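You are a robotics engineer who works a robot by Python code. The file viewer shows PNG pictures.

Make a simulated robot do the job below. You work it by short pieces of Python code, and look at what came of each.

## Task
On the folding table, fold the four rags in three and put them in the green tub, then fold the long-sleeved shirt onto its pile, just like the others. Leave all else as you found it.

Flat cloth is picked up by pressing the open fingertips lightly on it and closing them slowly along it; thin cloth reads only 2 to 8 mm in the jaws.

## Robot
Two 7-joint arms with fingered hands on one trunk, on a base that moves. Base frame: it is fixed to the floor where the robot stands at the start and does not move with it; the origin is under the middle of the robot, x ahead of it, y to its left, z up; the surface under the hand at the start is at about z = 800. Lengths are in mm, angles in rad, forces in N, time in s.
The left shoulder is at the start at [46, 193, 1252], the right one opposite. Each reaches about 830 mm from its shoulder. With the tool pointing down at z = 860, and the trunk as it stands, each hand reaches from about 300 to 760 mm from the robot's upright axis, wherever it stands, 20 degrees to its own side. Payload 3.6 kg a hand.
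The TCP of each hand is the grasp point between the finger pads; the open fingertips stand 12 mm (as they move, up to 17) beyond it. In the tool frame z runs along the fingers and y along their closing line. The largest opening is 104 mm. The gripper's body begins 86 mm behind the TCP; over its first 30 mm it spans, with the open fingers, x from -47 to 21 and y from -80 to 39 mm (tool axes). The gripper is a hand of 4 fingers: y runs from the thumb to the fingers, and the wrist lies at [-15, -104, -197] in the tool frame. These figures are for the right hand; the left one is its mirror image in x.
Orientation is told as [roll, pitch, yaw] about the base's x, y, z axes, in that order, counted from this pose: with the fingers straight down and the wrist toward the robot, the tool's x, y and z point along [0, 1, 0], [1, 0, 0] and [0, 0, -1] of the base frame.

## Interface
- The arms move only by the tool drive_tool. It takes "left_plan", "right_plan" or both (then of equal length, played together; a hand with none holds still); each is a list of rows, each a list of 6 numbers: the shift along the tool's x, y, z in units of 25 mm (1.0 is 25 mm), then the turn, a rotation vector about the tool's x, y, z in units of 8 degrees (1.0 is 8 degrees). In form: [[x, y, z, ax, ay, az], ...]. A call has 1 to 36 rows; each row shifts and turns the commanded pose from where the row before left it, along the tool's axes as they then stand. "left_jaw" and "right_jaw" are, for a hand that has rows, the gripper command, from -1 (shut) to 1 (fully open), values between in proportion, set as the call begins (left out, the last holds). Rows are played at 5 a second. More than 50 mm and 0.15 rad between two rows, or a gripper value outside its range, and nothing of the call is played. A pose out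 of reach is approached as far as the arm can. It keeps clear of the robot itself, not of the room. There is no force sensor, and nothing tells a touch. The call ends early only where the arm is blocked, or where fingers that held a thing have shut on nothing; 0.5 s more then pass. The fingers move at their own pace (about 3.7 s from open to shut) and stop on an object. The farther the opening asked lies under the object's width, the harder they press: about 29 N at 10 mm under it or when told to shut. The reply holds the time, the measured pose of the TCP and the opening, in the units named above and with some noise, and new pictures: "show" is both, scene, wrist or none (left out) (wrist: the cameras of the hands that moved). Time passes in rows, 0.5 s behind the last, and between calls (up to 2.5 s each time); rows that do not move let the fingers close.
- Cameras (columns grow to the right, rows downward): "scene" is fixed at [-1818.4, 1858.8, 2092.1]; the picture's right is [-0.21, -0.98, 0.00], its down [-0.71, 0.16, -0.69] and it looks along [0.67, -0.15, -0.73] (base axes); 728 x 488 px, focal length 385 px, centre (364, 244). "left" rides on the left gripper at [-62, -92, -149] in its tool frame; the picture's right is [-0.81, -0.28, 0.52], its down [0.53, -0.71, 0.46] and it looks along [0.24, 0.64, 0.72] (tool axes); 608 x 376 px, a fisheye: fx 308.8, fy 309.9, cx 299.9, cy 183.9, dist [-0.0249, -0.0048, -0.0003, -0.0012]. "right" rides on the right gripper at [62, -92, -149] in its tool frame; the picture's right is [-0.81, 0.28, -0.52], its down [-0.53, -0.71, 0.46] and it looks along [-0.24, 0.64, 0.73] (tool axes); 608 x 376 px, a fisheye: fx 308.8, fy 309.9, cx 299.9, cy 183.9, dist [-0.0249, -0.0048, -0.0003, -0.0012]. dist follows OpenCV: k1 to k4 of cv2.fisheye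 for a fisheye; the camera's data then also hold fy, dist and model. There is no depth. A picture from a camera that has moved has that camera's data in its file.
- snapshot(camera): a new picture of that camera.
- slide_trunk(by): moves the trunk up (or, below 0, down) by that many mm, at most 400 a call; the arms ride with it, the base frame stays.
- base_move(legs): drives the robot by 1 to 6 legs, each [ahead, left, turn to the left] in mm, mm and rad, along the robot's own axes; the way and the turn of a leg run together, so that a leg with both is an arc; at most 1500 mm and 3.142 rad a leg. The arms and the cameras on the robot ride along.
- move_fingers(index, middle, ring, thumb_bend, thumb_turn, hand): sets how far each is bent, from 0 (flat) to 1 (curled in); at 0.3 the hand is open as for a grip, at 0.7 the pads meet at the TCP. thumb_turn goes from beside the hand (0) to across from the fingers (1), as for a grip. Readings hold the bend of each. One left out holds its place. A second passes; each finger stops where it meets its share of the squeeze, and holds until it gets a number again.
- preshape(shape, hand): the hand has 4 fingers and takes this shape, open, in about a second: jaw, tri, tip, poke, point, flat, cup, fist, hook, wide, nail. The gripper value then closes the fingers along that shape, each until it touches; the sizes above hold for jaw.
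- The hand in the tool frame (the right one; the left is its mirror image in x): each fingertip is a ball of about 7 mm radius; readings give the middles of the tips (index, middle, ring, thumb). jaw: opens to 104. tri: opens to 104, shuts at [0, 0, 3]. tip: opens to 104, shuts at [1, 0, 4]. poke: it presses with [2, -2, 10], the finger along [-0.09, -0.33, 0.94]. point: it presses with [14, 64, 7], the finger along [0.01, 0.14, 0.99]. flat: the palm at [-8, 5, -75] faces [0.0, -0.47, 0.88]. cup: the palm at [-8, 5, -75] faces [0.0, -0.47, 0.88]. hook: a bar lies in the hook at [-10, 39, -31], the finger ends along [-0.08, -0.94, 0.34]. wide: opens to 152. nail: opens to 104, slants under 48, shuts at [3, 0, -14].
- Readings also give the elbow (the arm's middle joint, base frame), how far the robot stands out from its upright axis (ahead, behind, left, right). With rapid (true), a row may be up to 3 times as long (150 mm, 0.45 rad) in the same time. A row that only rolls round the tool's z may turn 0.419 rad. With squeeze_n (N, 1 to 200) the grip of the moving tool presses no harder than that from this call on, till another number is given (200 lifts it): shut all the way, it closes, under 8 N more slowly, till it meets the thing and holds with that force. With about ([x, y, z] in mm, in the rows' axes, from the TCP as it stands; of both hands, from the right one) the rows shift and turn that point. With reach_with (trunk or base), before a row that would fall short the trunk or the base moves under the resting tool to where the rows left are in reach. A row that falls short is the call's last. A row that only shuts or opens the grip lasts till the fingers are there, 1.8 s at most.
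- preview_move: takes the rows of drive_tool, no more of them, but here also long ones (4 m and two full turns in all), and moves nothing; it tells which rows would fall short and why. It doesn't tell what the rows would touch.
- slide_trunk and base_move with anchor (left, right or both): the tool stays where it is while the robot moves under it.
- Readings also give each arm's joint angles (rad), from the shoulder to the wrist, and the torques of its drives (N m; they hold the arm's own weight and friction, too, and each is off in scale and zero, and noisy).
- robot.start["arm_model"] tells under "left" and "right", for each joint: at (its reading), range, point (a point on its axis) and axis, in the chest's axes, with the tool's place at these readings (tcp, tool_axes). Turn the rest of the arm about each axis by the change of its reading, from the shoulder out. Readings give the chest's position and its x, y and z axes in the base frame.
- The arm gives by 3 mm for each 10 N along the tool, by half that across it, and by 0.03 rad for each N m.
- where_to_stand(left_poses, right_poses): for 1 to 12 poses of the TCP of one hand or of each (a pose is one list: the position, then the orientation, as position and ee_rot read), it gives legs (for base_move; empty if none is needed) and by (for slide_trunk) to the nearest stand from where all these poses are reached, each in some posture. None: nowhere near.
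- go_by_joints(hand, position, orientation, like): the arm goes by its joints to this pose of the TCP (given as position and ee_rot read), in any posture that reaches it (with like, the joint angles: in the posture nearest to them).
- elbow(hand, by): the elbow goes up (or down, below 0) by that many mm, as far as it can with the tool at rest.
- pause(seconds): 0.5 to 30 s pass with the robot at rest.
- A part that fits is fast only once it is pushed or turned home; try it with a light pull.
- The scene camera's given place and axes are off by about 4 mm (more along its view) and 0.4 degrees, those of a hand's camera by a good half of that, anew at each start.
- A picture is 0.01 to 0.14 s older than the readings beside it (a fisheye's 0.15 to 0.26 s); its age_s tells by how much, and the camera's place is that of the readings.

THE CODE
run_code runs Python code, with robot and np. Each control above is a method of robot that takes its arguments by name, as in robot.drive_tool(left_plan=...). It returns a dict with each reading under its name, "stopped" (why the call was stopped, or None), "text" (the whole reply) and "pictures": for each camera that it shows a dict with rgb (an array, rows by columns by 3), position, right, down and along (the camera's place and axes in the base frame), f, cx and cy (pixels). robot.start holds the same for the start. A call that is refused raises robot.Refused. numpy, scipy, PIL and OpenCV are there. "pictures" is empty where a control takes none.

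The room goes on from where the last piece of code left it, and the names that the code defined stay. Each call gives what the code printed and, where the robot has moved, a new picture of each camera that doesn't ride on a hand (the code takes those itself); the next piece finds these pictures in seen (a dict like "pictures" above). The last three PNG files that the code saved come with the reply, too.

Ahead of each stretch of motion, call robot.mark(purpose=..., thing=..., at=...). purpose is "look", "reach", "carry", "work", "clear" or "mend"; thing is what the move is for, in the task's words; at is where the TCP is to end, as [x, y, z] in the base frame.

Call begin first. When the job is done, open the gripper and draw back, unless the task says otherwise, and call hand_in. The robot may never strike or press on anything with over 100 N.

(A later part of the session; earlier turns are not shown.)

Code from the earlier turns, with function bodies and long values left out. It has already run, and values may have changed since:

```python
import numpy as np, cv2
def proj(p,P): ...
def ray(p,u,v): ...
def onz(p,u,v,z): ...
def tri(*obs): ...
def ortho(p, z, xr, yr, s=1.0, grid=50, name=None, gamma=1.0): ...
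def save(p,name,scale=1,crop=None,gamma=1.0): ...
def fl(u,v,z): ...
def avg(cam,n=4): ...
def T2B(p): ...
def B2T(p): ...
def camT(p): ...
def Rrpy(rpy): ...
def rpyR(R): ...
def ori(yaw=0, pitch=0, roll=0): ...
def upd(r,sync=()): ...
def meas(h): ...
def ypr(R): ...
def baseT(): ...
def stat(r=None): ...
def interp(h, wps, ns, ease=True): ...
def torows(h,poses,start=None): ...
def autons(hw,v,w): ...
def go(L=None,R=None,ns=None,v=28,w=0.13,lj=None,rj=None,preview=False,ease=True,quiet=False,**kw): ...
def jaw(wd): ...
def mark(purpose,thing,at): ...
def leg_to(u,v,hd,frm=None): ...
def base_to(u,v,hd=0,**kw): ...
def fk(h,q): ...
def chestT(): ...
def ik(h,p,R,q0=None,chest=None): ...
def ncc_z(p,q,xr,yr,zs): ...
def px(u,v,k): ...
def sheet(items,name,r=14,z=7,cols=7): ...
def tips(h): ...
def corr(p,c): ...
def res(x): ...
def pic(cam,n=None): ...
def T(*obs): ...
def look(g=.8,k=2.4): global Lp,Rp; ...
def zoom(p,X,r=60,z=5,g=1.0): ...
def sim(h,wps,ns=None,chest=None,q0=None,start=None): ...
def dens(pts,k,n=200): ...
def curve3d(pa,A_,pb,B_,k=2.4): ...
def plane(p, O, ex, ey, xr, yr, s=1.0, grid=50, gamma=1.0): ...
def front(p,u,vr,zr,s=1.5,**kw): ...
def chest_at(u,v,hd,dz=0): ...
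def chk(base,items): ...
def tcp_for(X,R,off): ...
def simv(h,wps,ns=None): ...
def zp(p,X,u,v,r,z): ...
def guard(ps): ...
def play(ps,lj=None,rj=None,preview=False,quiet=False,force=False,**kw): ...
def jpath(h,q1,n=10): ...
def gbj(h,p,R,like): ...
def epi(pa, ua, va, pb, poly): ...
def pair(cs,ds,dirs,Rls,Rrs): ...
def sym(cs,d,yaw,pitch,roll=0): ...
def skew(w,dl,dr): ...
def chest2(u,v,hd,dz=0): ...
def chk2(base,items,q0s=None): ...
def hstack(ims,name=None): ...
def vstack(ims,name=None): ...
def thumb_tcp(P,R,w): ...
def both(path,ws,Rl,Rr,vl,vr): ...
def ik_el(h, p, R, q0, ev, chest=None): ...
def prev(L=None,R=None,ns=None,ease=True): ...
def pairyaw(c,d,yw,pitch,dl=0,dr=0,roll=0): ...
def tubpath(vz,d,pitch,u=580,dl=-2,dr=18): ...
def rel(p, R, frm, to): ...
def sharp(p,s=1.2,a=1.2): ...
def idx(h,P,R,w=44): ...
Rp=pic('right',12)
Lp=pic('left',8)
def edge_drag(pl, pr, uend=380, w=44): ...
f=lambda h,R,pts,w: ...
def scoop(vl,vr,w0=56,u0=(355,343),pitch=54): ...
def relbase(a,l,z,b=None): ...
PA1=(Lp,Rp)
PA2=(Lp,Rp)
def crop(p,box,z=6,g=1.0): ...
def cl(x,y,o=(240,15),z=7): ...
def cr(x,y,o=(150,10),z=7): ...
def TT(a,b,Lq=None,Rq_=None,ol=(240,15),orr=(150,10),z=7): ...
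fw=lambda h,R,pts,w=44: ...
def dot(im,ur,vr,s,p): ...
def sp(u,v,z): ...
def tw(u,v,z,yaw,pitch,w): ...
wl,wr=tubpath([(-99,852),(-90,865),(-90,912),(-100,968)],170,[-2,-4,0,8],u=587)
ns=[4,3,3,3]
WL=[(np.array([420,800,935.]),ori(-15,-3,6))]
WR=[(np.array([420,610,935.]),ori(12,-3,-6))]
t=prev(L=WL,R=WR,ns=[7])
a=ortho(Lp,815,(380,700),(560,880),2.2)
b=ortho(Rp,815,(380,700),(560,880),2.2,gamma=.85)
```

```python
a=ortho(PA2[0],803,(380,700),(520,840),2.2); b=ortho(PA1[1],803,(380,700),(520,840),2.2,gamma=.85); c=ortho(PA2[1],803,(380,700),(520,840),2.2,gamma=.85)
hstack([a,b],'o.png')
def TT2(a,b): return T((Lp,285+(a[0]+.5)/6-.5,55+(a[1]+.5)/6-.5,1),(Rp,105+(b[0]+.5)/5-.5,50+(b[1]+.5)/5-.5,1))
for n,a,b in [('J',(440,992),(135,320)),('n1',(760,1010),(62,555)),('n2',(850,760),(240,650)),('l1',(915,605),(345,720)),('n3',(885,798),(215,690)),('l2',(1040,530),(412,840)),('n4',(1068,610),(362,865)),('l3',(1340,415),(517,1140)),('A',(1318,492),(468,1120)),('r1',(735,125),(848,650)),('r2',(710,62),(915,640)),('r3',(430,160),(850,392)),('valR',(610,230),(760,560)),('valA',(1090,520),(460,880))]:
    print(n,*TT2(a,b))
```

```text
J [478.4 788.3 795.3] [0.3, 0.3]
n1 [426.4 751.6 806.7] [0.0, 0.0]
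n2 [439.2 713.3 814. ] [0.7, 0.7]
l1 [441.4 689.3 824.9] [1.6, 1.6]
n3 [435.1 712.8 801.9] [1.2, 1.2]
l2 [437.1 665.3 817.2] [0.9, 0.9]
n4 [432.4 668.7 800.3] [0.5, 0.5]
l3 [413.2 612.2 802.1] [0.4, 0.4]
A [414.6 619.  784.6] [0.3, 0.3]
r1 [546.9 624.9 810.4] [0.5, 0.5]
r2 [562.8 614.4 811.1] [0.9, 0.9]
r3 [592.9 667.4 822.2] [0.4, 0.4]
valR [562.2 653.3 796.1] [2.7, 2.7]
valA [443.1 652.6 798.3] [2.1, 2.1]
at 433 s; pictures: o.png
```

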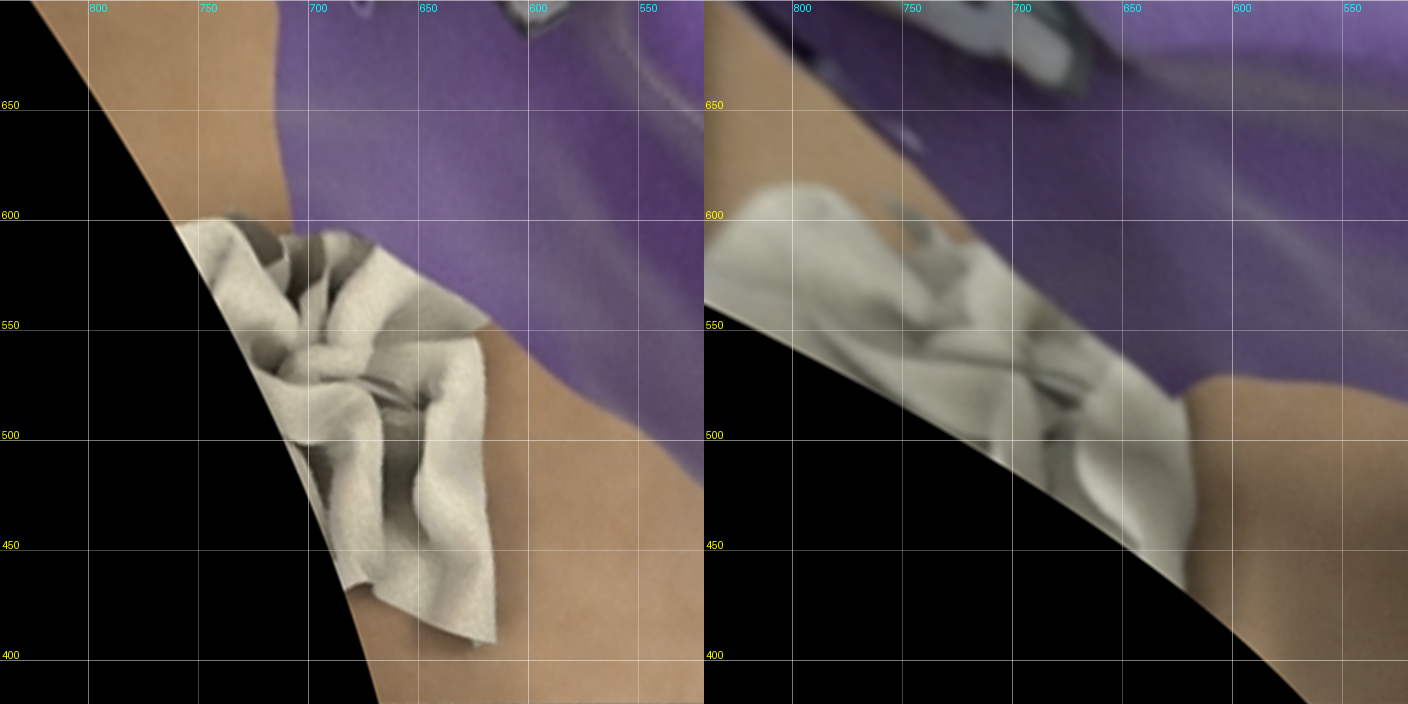

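```python
for pit in (-11,-6):
    R=ori(12,pit,-10)
    W=[(idx('right',(540,615,880),R),R),(idx('right',(590,632,807),R),R)]
    sim('right',W,[5,4]); print(prev(R=W,ns=[5,4])[:150])
```

```text
right maxerr 10.9 q [ 1.47 -0.16 -1.06  0.19  0.64 -0.81  0.21] elbow [ 226.  554. 1137.] v range 348.0 554.0 zmin 1120.0 wrist [513. 621. 982.]
right hand would fall short: row 9 (row 9: the arm is stretched; short by 11.0 mm and 0.0 rad; the last pose is in reach with the trunk moved by -100.
right maxerr 0.0 q [ 1.44 -0.05 -1.28  0.43  0.71 -0.81  0.4 ] elbow [ 225.  522. 1120.] v range 346.0 522.0 zmin 1115.0 wrist [507. 621. 975.]
every row is in reach
right fingertips at the last pose, as now bent (base frame): [[454.0, 736.0, 807.0], [461.0, 721.0, 811.0], [469.0, 706.0, 816.0
at 433 s; pictures: scene
```

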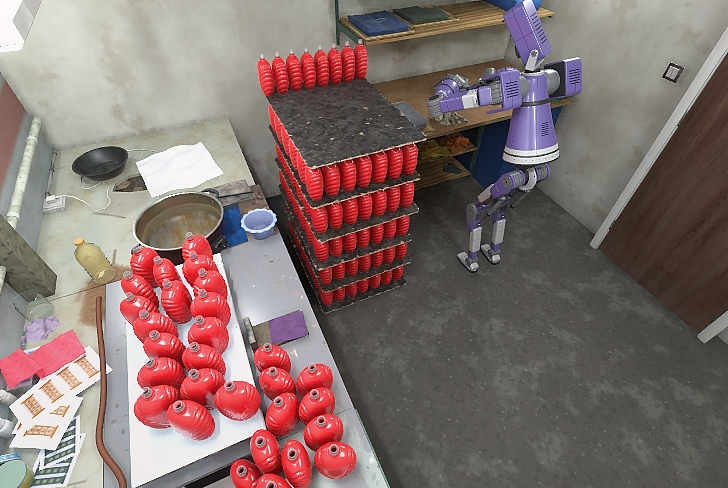

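```python
RR=ori(25,-7,-10)
mark('reach','cream rag',(560,585,880))
W=[(idx('right',(585,595,868),RR),RR)]
sim('right',W,[6]); t=prev(R=W,ns=[6]); print(t[:50])
if t.startswith('every'): go(R=W,ns=[6])
look(.9); PD2=(Lp,Rp)
a=ortho(Lp,805,(380,700),(540,860),2.2); b=ortho(Rp,805,(380,700),(540,860),2.2,gamma=.85)
hstack([a,b],'o.png')
```

```text
right maxerr 0.0 q [ 1.48  0.25 -1.27  0.87  0.88 -0.95  0.18] elbow [ 229.  428. 1133.] v range 344.0 428.0 zmin 1120.0 wrist [ 509.  567. 1037.]
every row is in reach
right fingertips at the last
left [419.5 801.  935.2] ypr [-14.7  -3.    6.2] err [-0.5  1.   0.2] w 42.4 elbow [ 160. 1055. 1126.] q [ 1.33  0.74 -1.21  1.88  0.67 -1.3   0.8 ]
right [561.  578.9 876.4] ypr [24.9 -7.4 -9.9] err [-0.7  0.6  0.4] w 44.6 elbow [ 230.  429. 1135.] q [ 1.49  0.25 -1.29  0.87  0.9  -0.95  0.18]
t 434.9 base [-1.01620e+02  6.75148e+02 -1.00000e-03] chest [ -74.  672. 1259.]
at 435 s; pictures: scene, l.png, r.png, o.png
```

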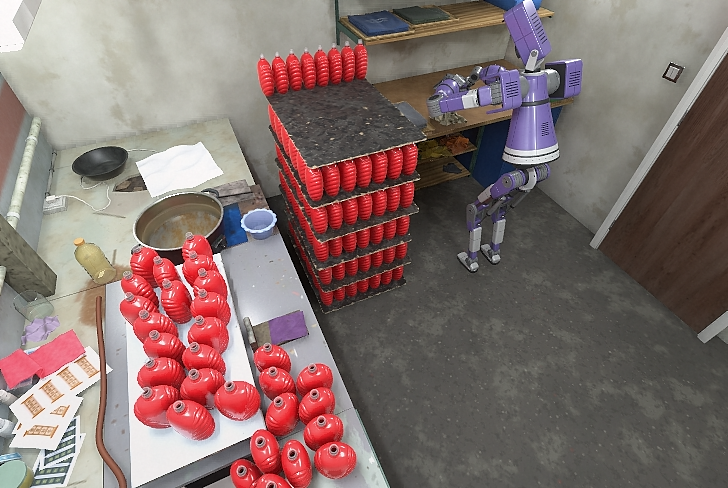

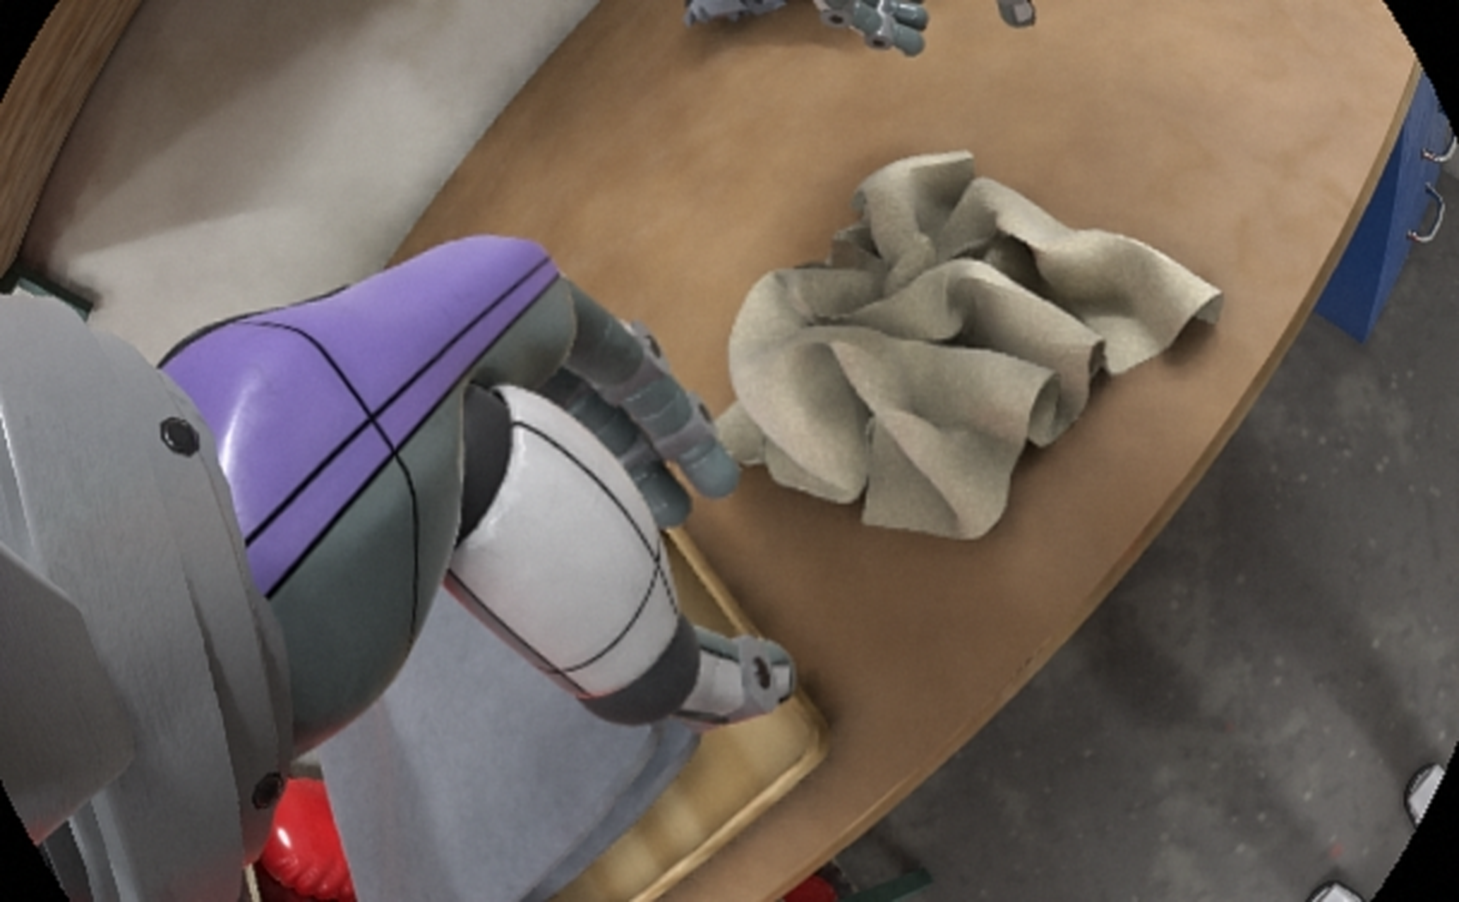

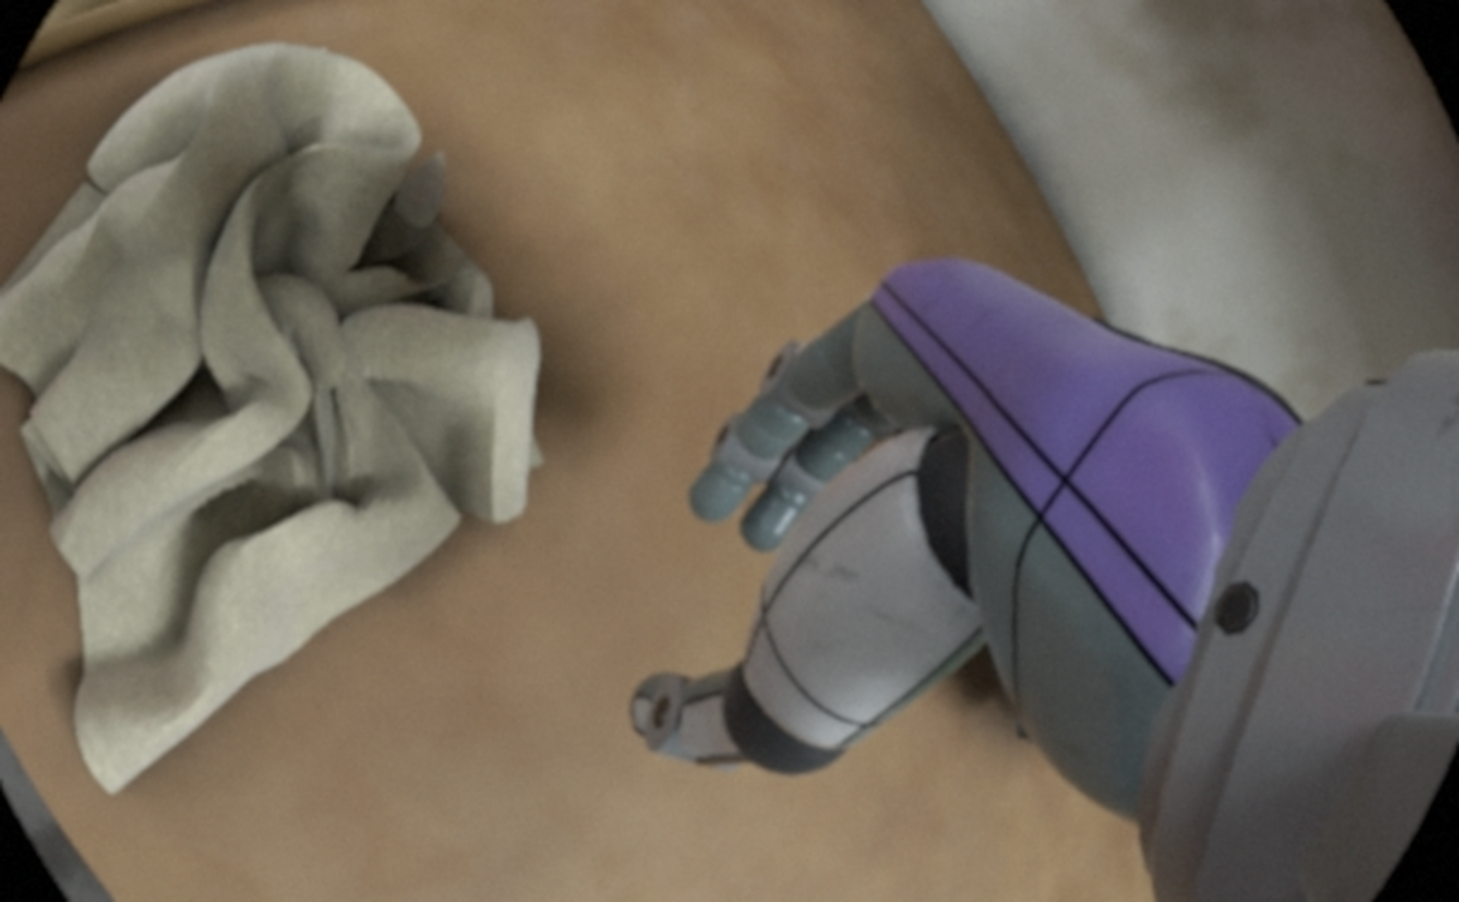

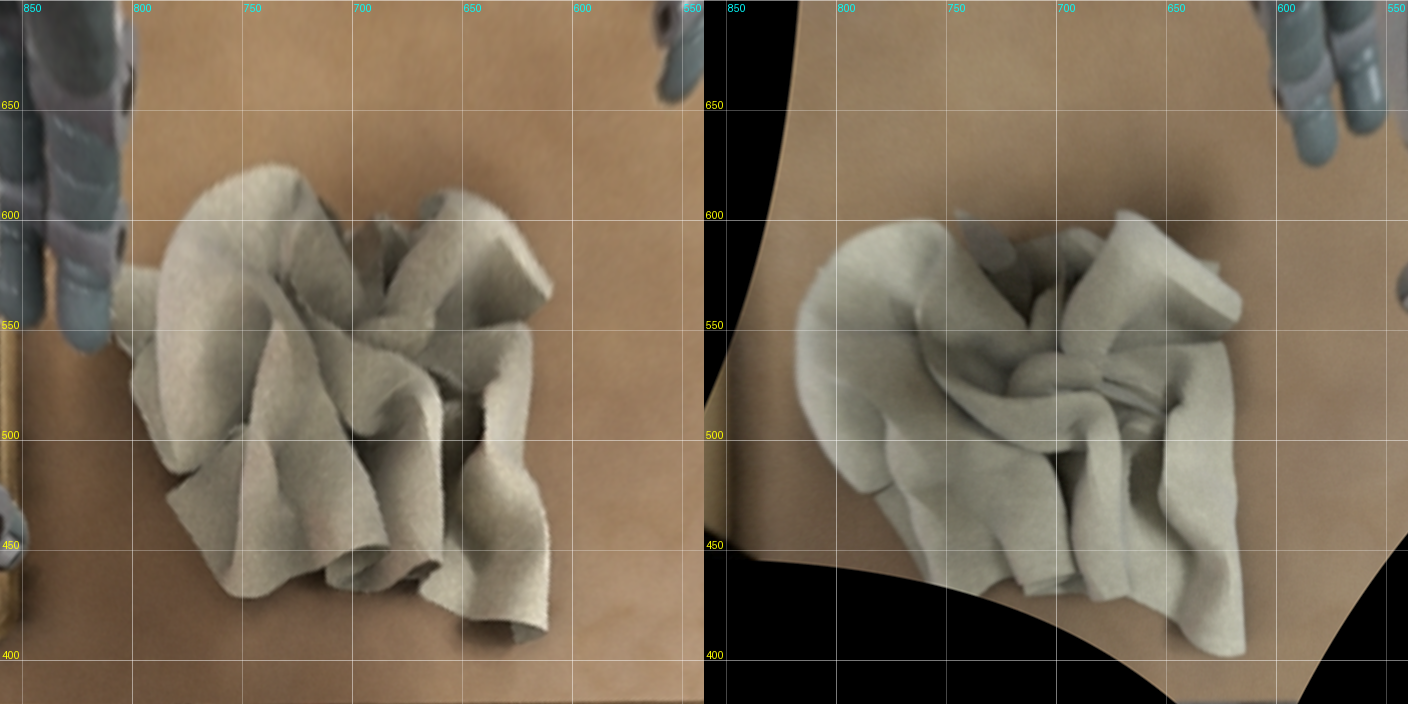

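```python
print(T((Lp,970,153,2.4),(Rp,505,520,2.4)),T((Lp,868,183,2.4),(Rp,530,322,2.4)),T((Lp,1222,293,2.4),(Rp,113,793,2.4)),T((Lp,980,178,2.4),(Rp,460,518,2.4)))
mark('work','cream rag',(505,665,815))
W=fw('right',RR,[(556,640,858),(553,650,832),(552,651,807),(528,682,806.5),(535,665,845),(552,622,850)])
ns=[3,2,2,4,2,3]
sim('right',W,ns); t=prev(R=W,ns=ns); print(t[:50])
if t.startswith('every'): go(R=W,ns=ns)
look(.9); PD3=(Lp,Rp)
a=ortho(Lp,805,(380,700),(540,860),2.2); b=ortho(Rp,805,(380,700),(540,860),2.2,gamma=.85)
hstack([a,b],'o.png')
```

```text
(array([550.3, 617.8, 822.5]), [0.7, 0.7]) (array([581.6, 663.2, 834.1]), [2.7, 2.7]) (array([407.8, 615.8, 816.1]), [1.4, 1.4]) (array([540.6, 625.1, 816.1]), [0.6, 0.6])
right maxerr 0.0 q [ 1.43  0.29 -1.33  1.05  0.78 -0.99  0.36] elbow [ 221.  418. 1119.] v range 418.0 463.0 zmin 1097.0 wrist [ 476.  594. 1019.]
every row is in reach
right fingertips at the last
left [419.5 801.  935.3] ypr [-14.7  -3.    6.2] err [-0.5  1.   0.3] w 42.4 elbow [ 160. 1055. 1126.] q [ 1.33  0.74 -1.2   1.88  0.67 -1.3   0.8 ]
right [528.  606.1 858.5] ypr [ 24.9  -7.1 -10. ] err [-0.6  0.8  0.5] w 45.4 elbow [ 221.  418. 1117.] q [ 1.43  0.29 -1.32  1.06  0.78 -1.    0.36]
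t 438.3 base [-1.01620e+02  6.75148e+02 -1.00000e-03] chest [ -74.  672. 1259.]
at 438 s; pictures: scene, l.png, r.png, o.png
```

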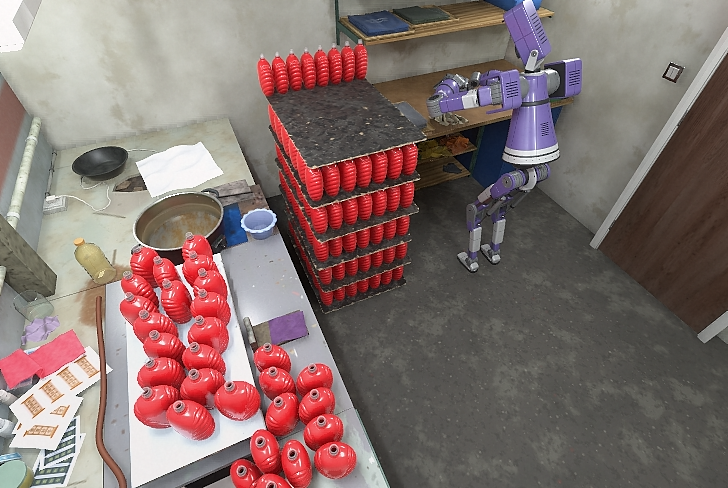

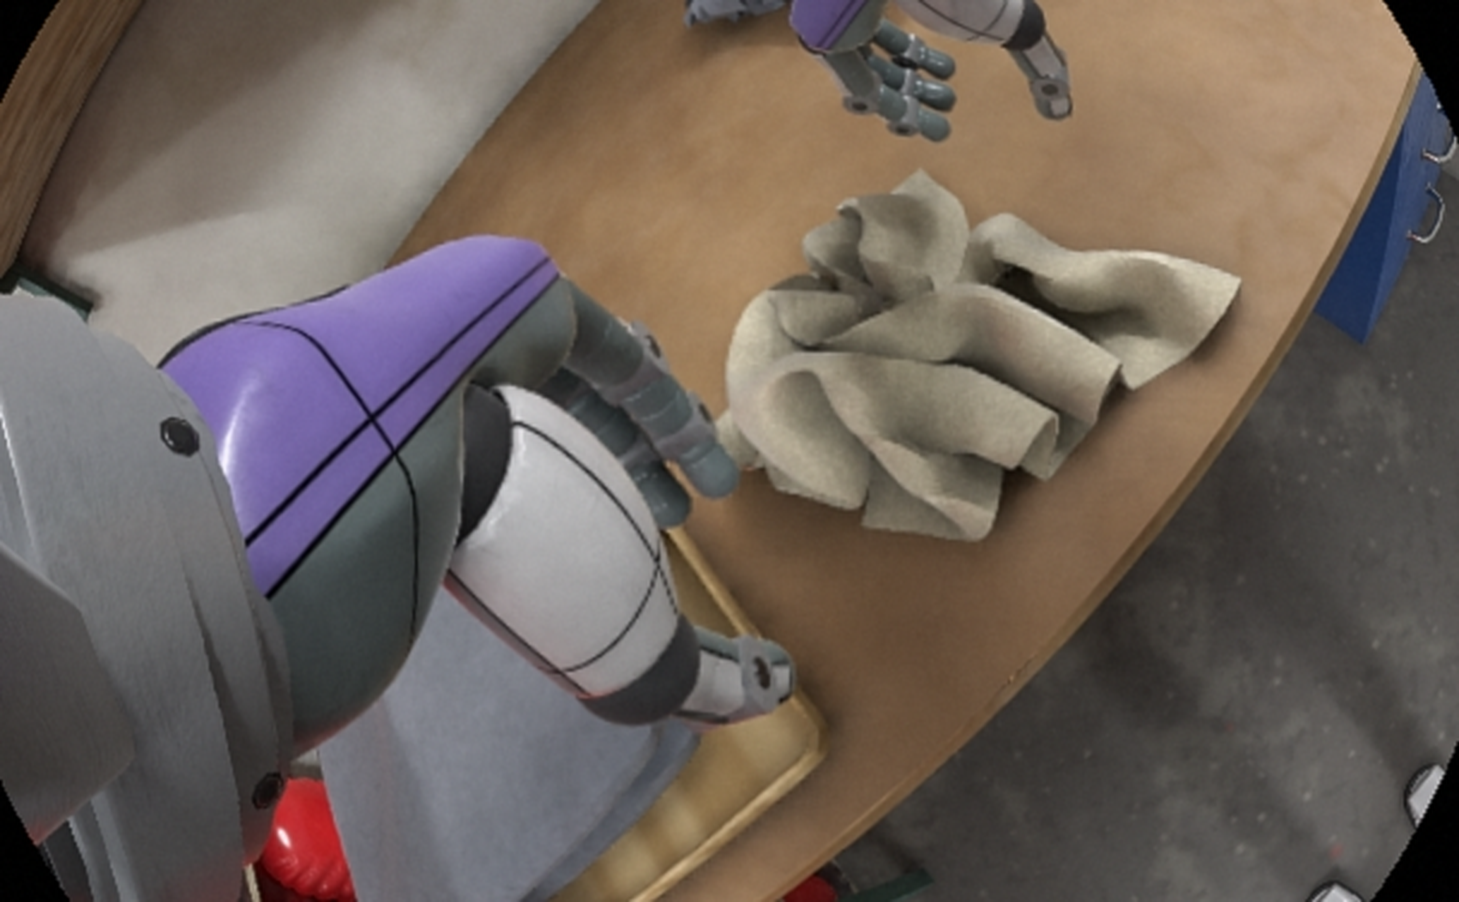

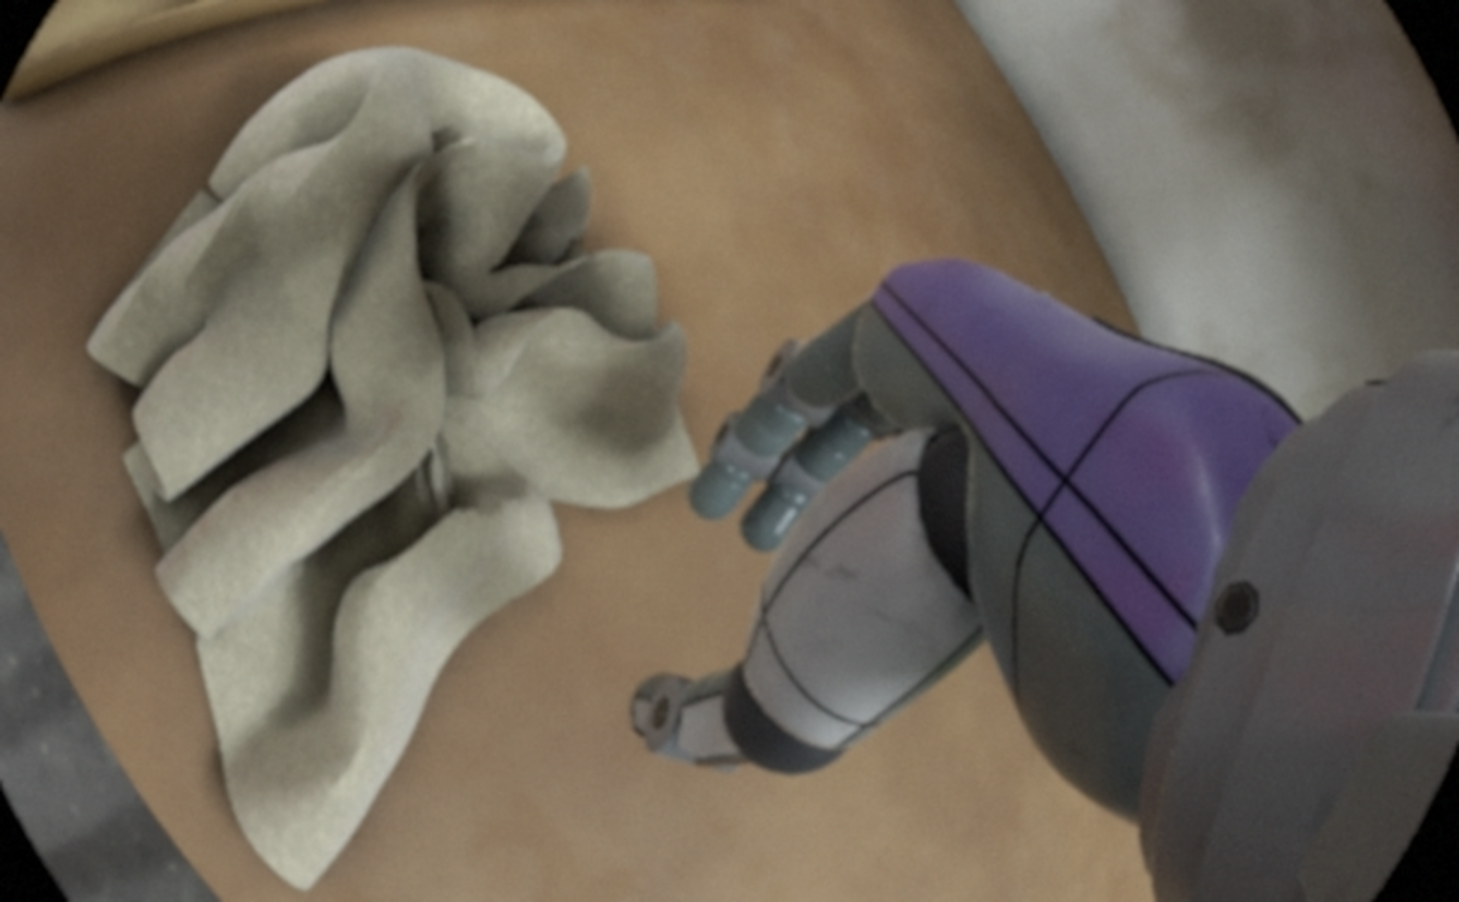

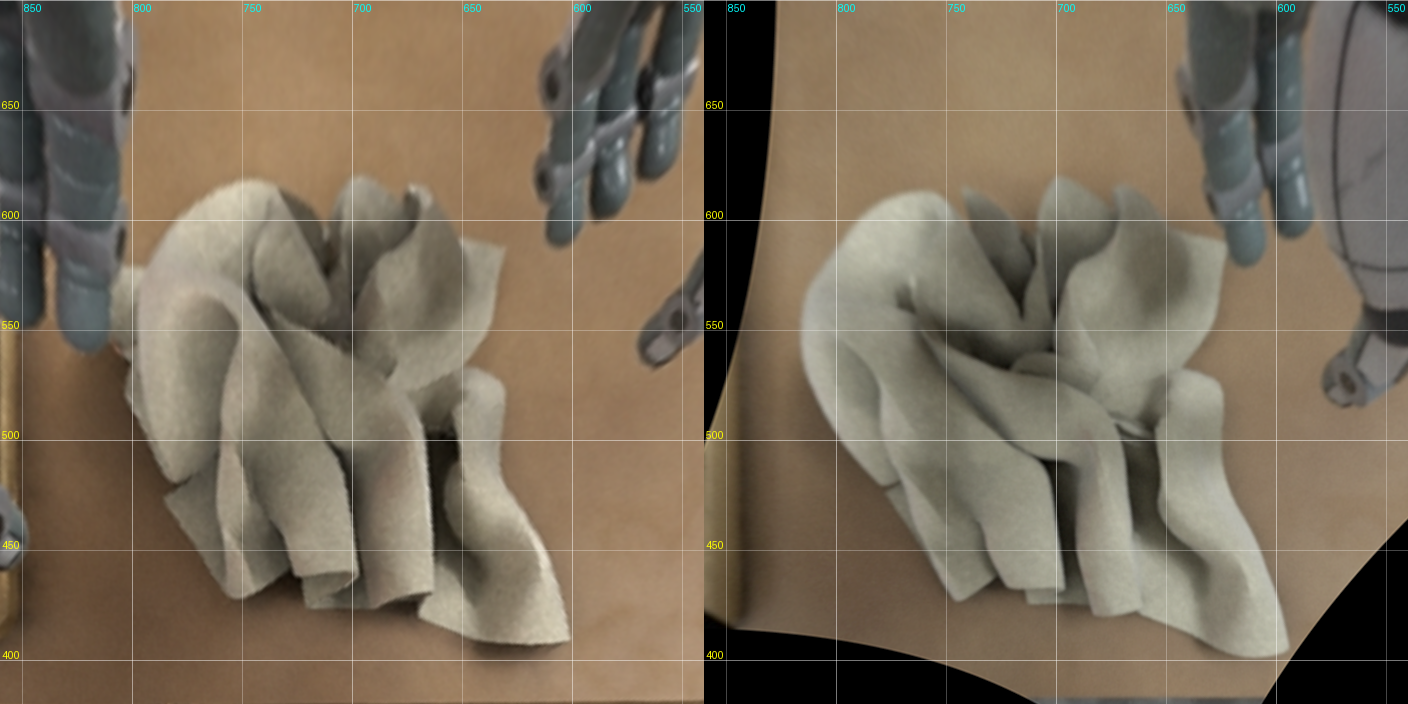

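```python
mark('work','cream rag',(410,345,816))
W=fw('right',RR,[(570,648,832),(571,650,806.5),(574,590,806.5),(558,485,806.5),(495,395,806.5),(430,360,806.5)])
RL=ori(-15,-11,10)
p0=np.array([420,800,935.]); R0=ori(-15,-3,6)
WL=[(p0,R0),(p0,R0),(p0,R0),(np.array([418,775,925.]),ori(-15,-5,7)),(np.array([412,715,905.]),ori(-15,-8,9)),(idx('left',(430,635,872),RL),RL)]
ns=[2,2,4,5,5,4]
sim('right',W,ns); t=prev(L=WL,R=W,ns=ns); print(t[:50])
if t.startswith('every'): go(L=WL,R=W,ns=ns)
look(.9); PD4=(Lp,Rp)
a=ortho(Lp,805,(350,720),(290,820),1.6); b=ortho(Rp,805,(350,720),(290,820),1.6,gamma=.85)
hstack([a,b],'o.png')
```

```text
right maxerr 0.0 q [ 1.13  1.05 -1.24  1.55  0.93 -0.71  0.15] elbow [  80.  223. 1133.] v range 223.0 487.0 zmin 1106.0 wrist [354. 332. 976.]
every row is in reach
left fingertips at the last 
left [404.1 648.  882.5] ypr [-15.1 -10.7   9.9] err [-0.6  0.8  0.6] w 42.4 elbow [ 214.  910. 1098.] q [ 1.36  0.24 -1.36  1.53  0.58 -1.47  0.91]
right [406.6 345.2 816.3] ypr [ 24.9  -6.8 -10. ] err [-0.   1.9  1.8] w 45.1 elbow [  79.  223. 1133.] q [ 1.13  1.05 -1.24  1.55  0.92 -0.71  0.17]
t 443.1 base [-1.01620e+02  6.75148e+02 -1.00000e-03] chest [ -74.  672. 1259.]
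at 443 s; pictures: scene, l.png, r.png, o.png
```

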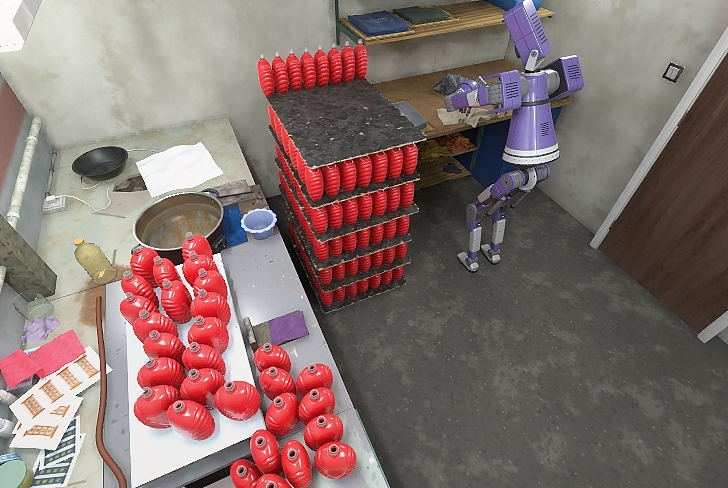

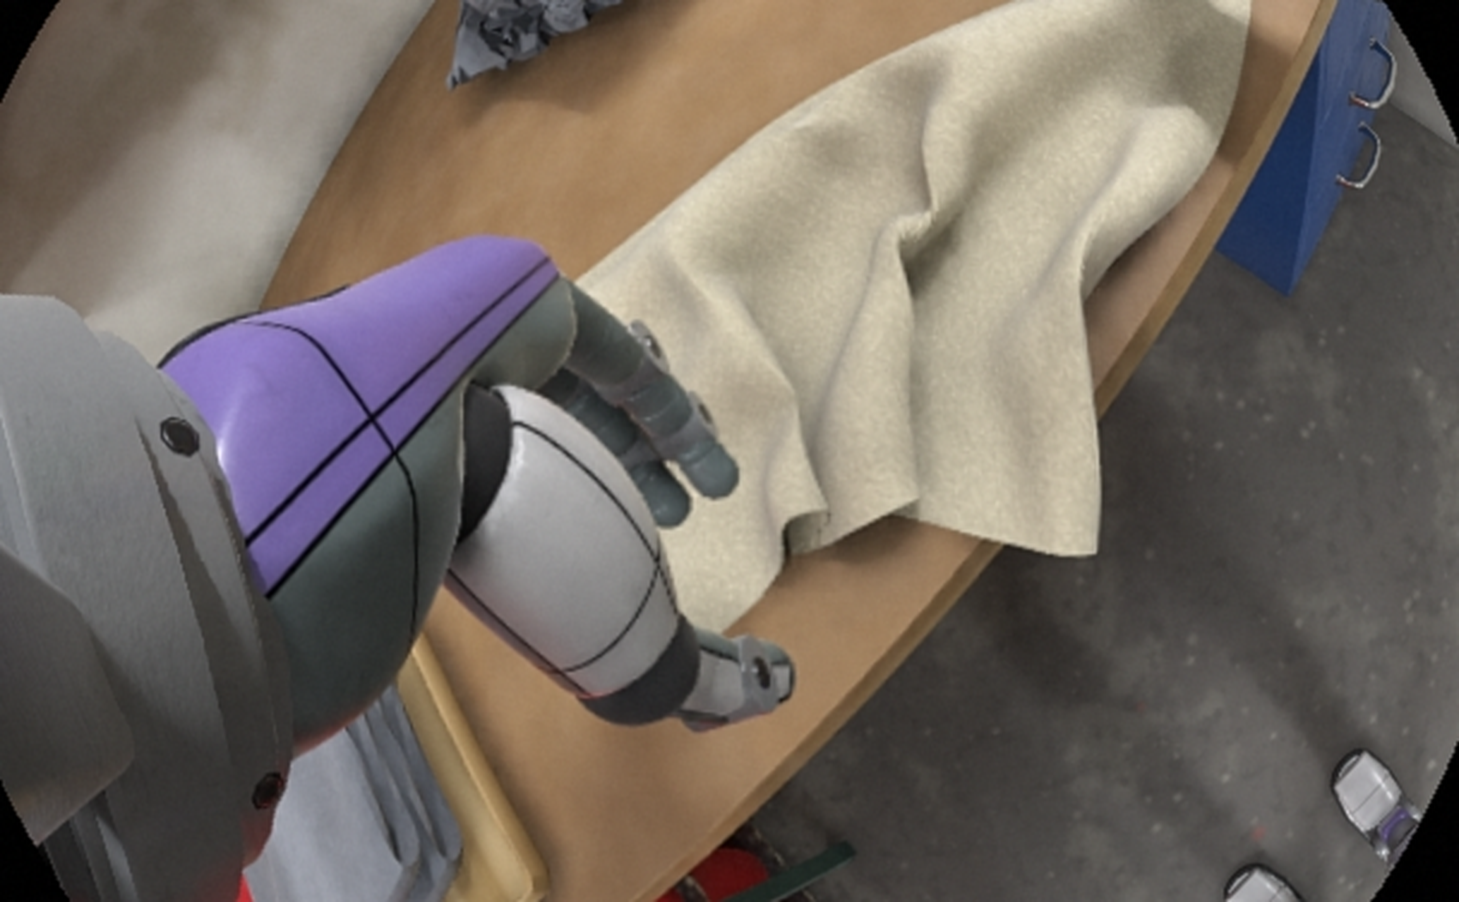

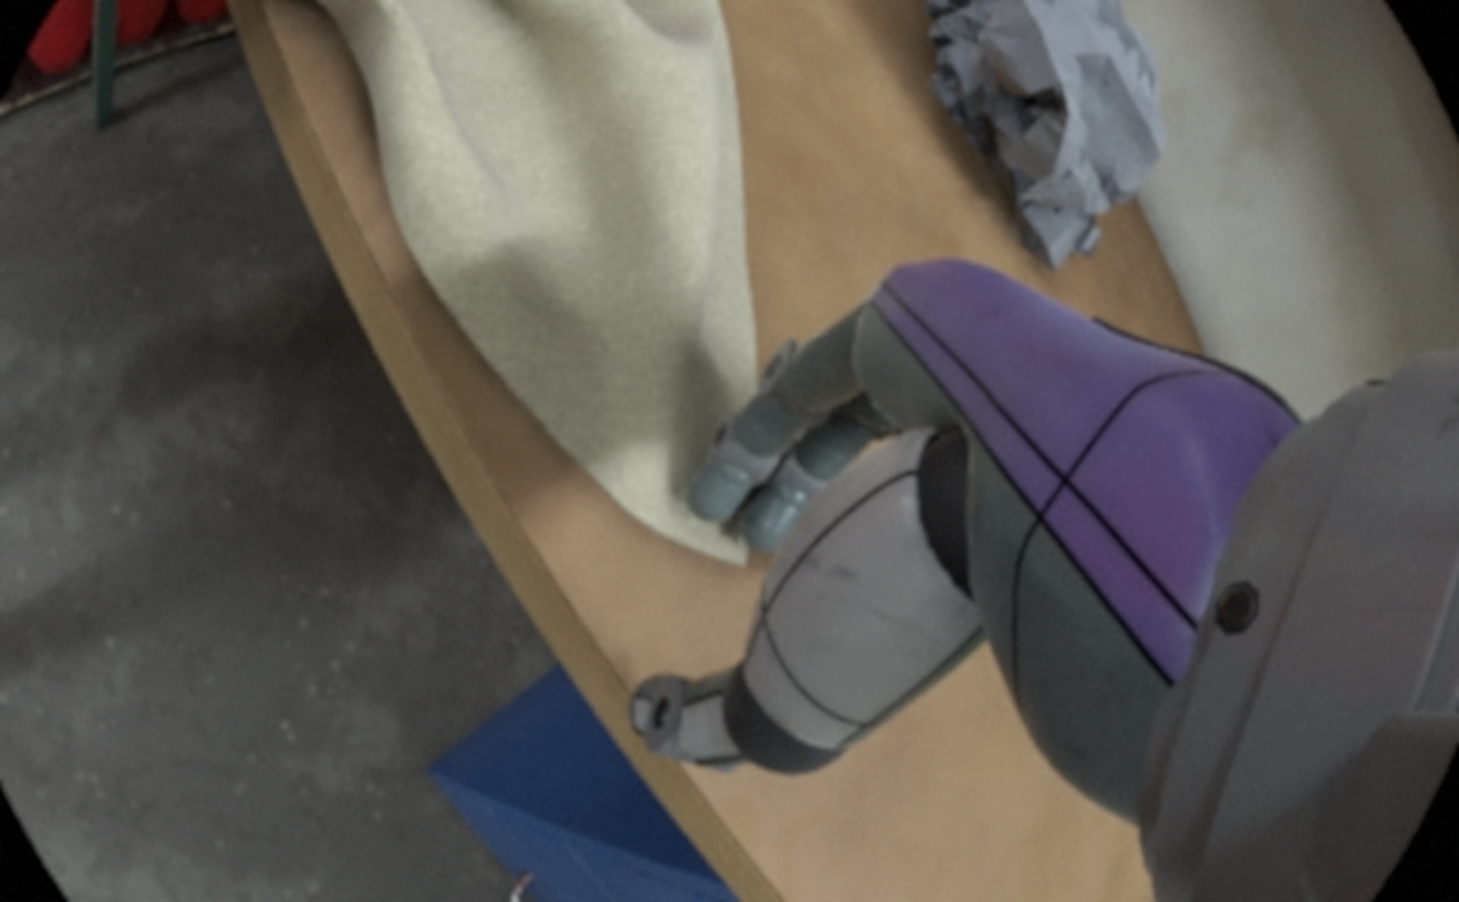

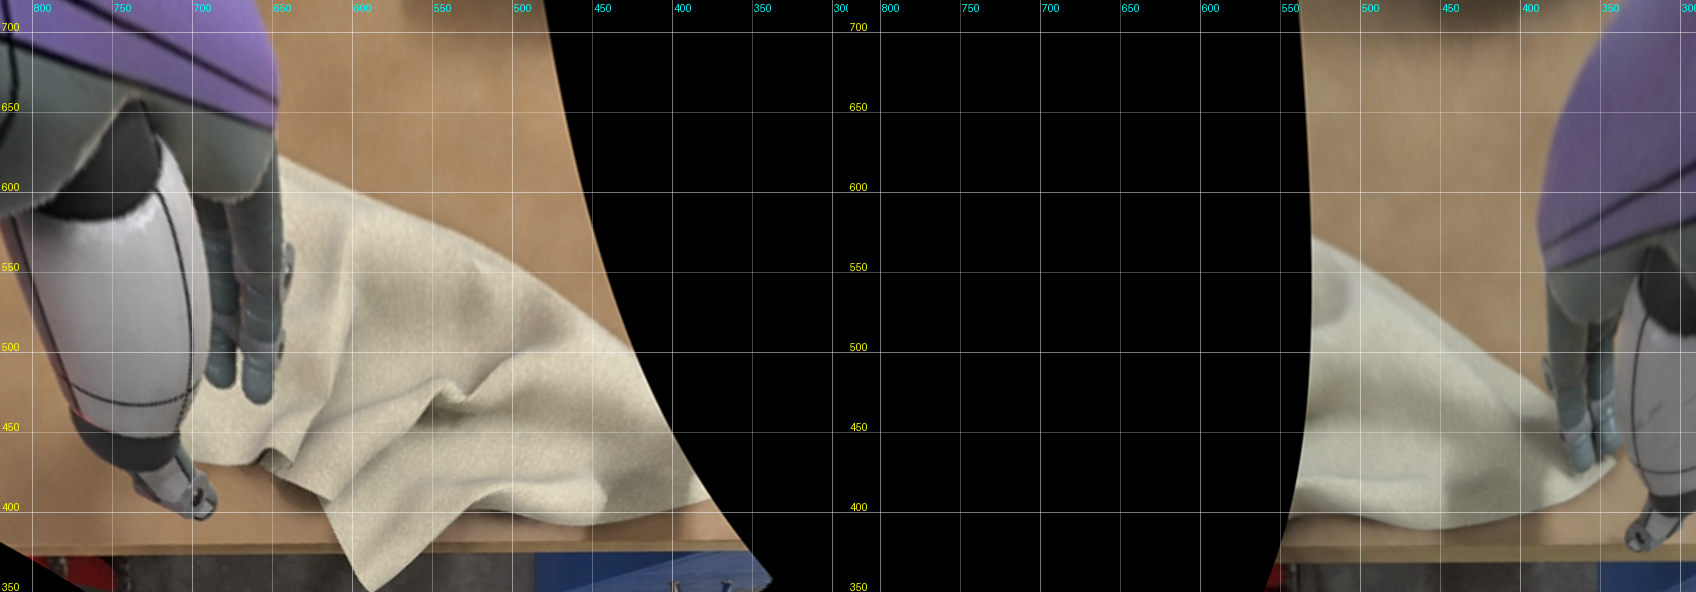

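```python
mark('work','cream rag',(357,345,816))
go(R=fw('right',RR,[(379,358,806)]),ns=[4],quiet=True)
print(tips('right')[0])
look(.9)
a=ortho(Lp,805,(320,560),(290,720),2); b=ortho(Rp,805,(320,560),(290,720),2,gamma=.85)
hstack([a,b],'o.png')
vl,vr=578,364
Rl,Rr=ori(-22,54,0),ori(2,54,0)
WL=[(np.array([385,630,880.]),ori(-17,0,8)),(np.array([335,598,850.]),ori(-20,26,4)),(thumb_tcp((312,vl+8,795),Rl,60),Rl),(thumb_tcp((322,vl+5,760),Rl,60),Rl)]
WR=[(idx('right',(380,359,835),RR),RR),(np.array([340,360,840.]),ori(14,24,-4)),(thumb_tcp((325,vr,790),Rr,60),Rr),(thumb_tcp((333,vr,760),Rr,60),Rr)]
ns=[2,5,5,2]
t=prev(L=WL,R=WR,ns=ns); print(t[:200]); sim('left',WL,ns); sim('right',WR,ns)
```

```text
[377.26641957 358.57325654 806.9056065 ]
every row is in reach
left fingertips at the last pose, as now bent (base frame): [[240.0, 622.0, 814.0], [243.0, 639.0, 814.0], [244.0, 656.0, 817.0], [207.0, 634.0, 767.0]]
right fingertips at the l
left maxerr 0.0 q [ 0.91  0.23 -1.79  1.32 -1.23 -1.19  2.15] elbow [108. 908. 988.] v range 908.0 947.0 zmin 988.0 wrist [193. 651. 825.]
right maxerr 0.0 q [ 0.07  0.09  0.34  1.45 -0.7   0.53  0.82] elbow [-110.  441.  946.] v range 185.0 441.0 zmin 946.0 wrist [188. 344. 825.]
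at 446 s; pictures: scene, l.png, r.png, o.png
```

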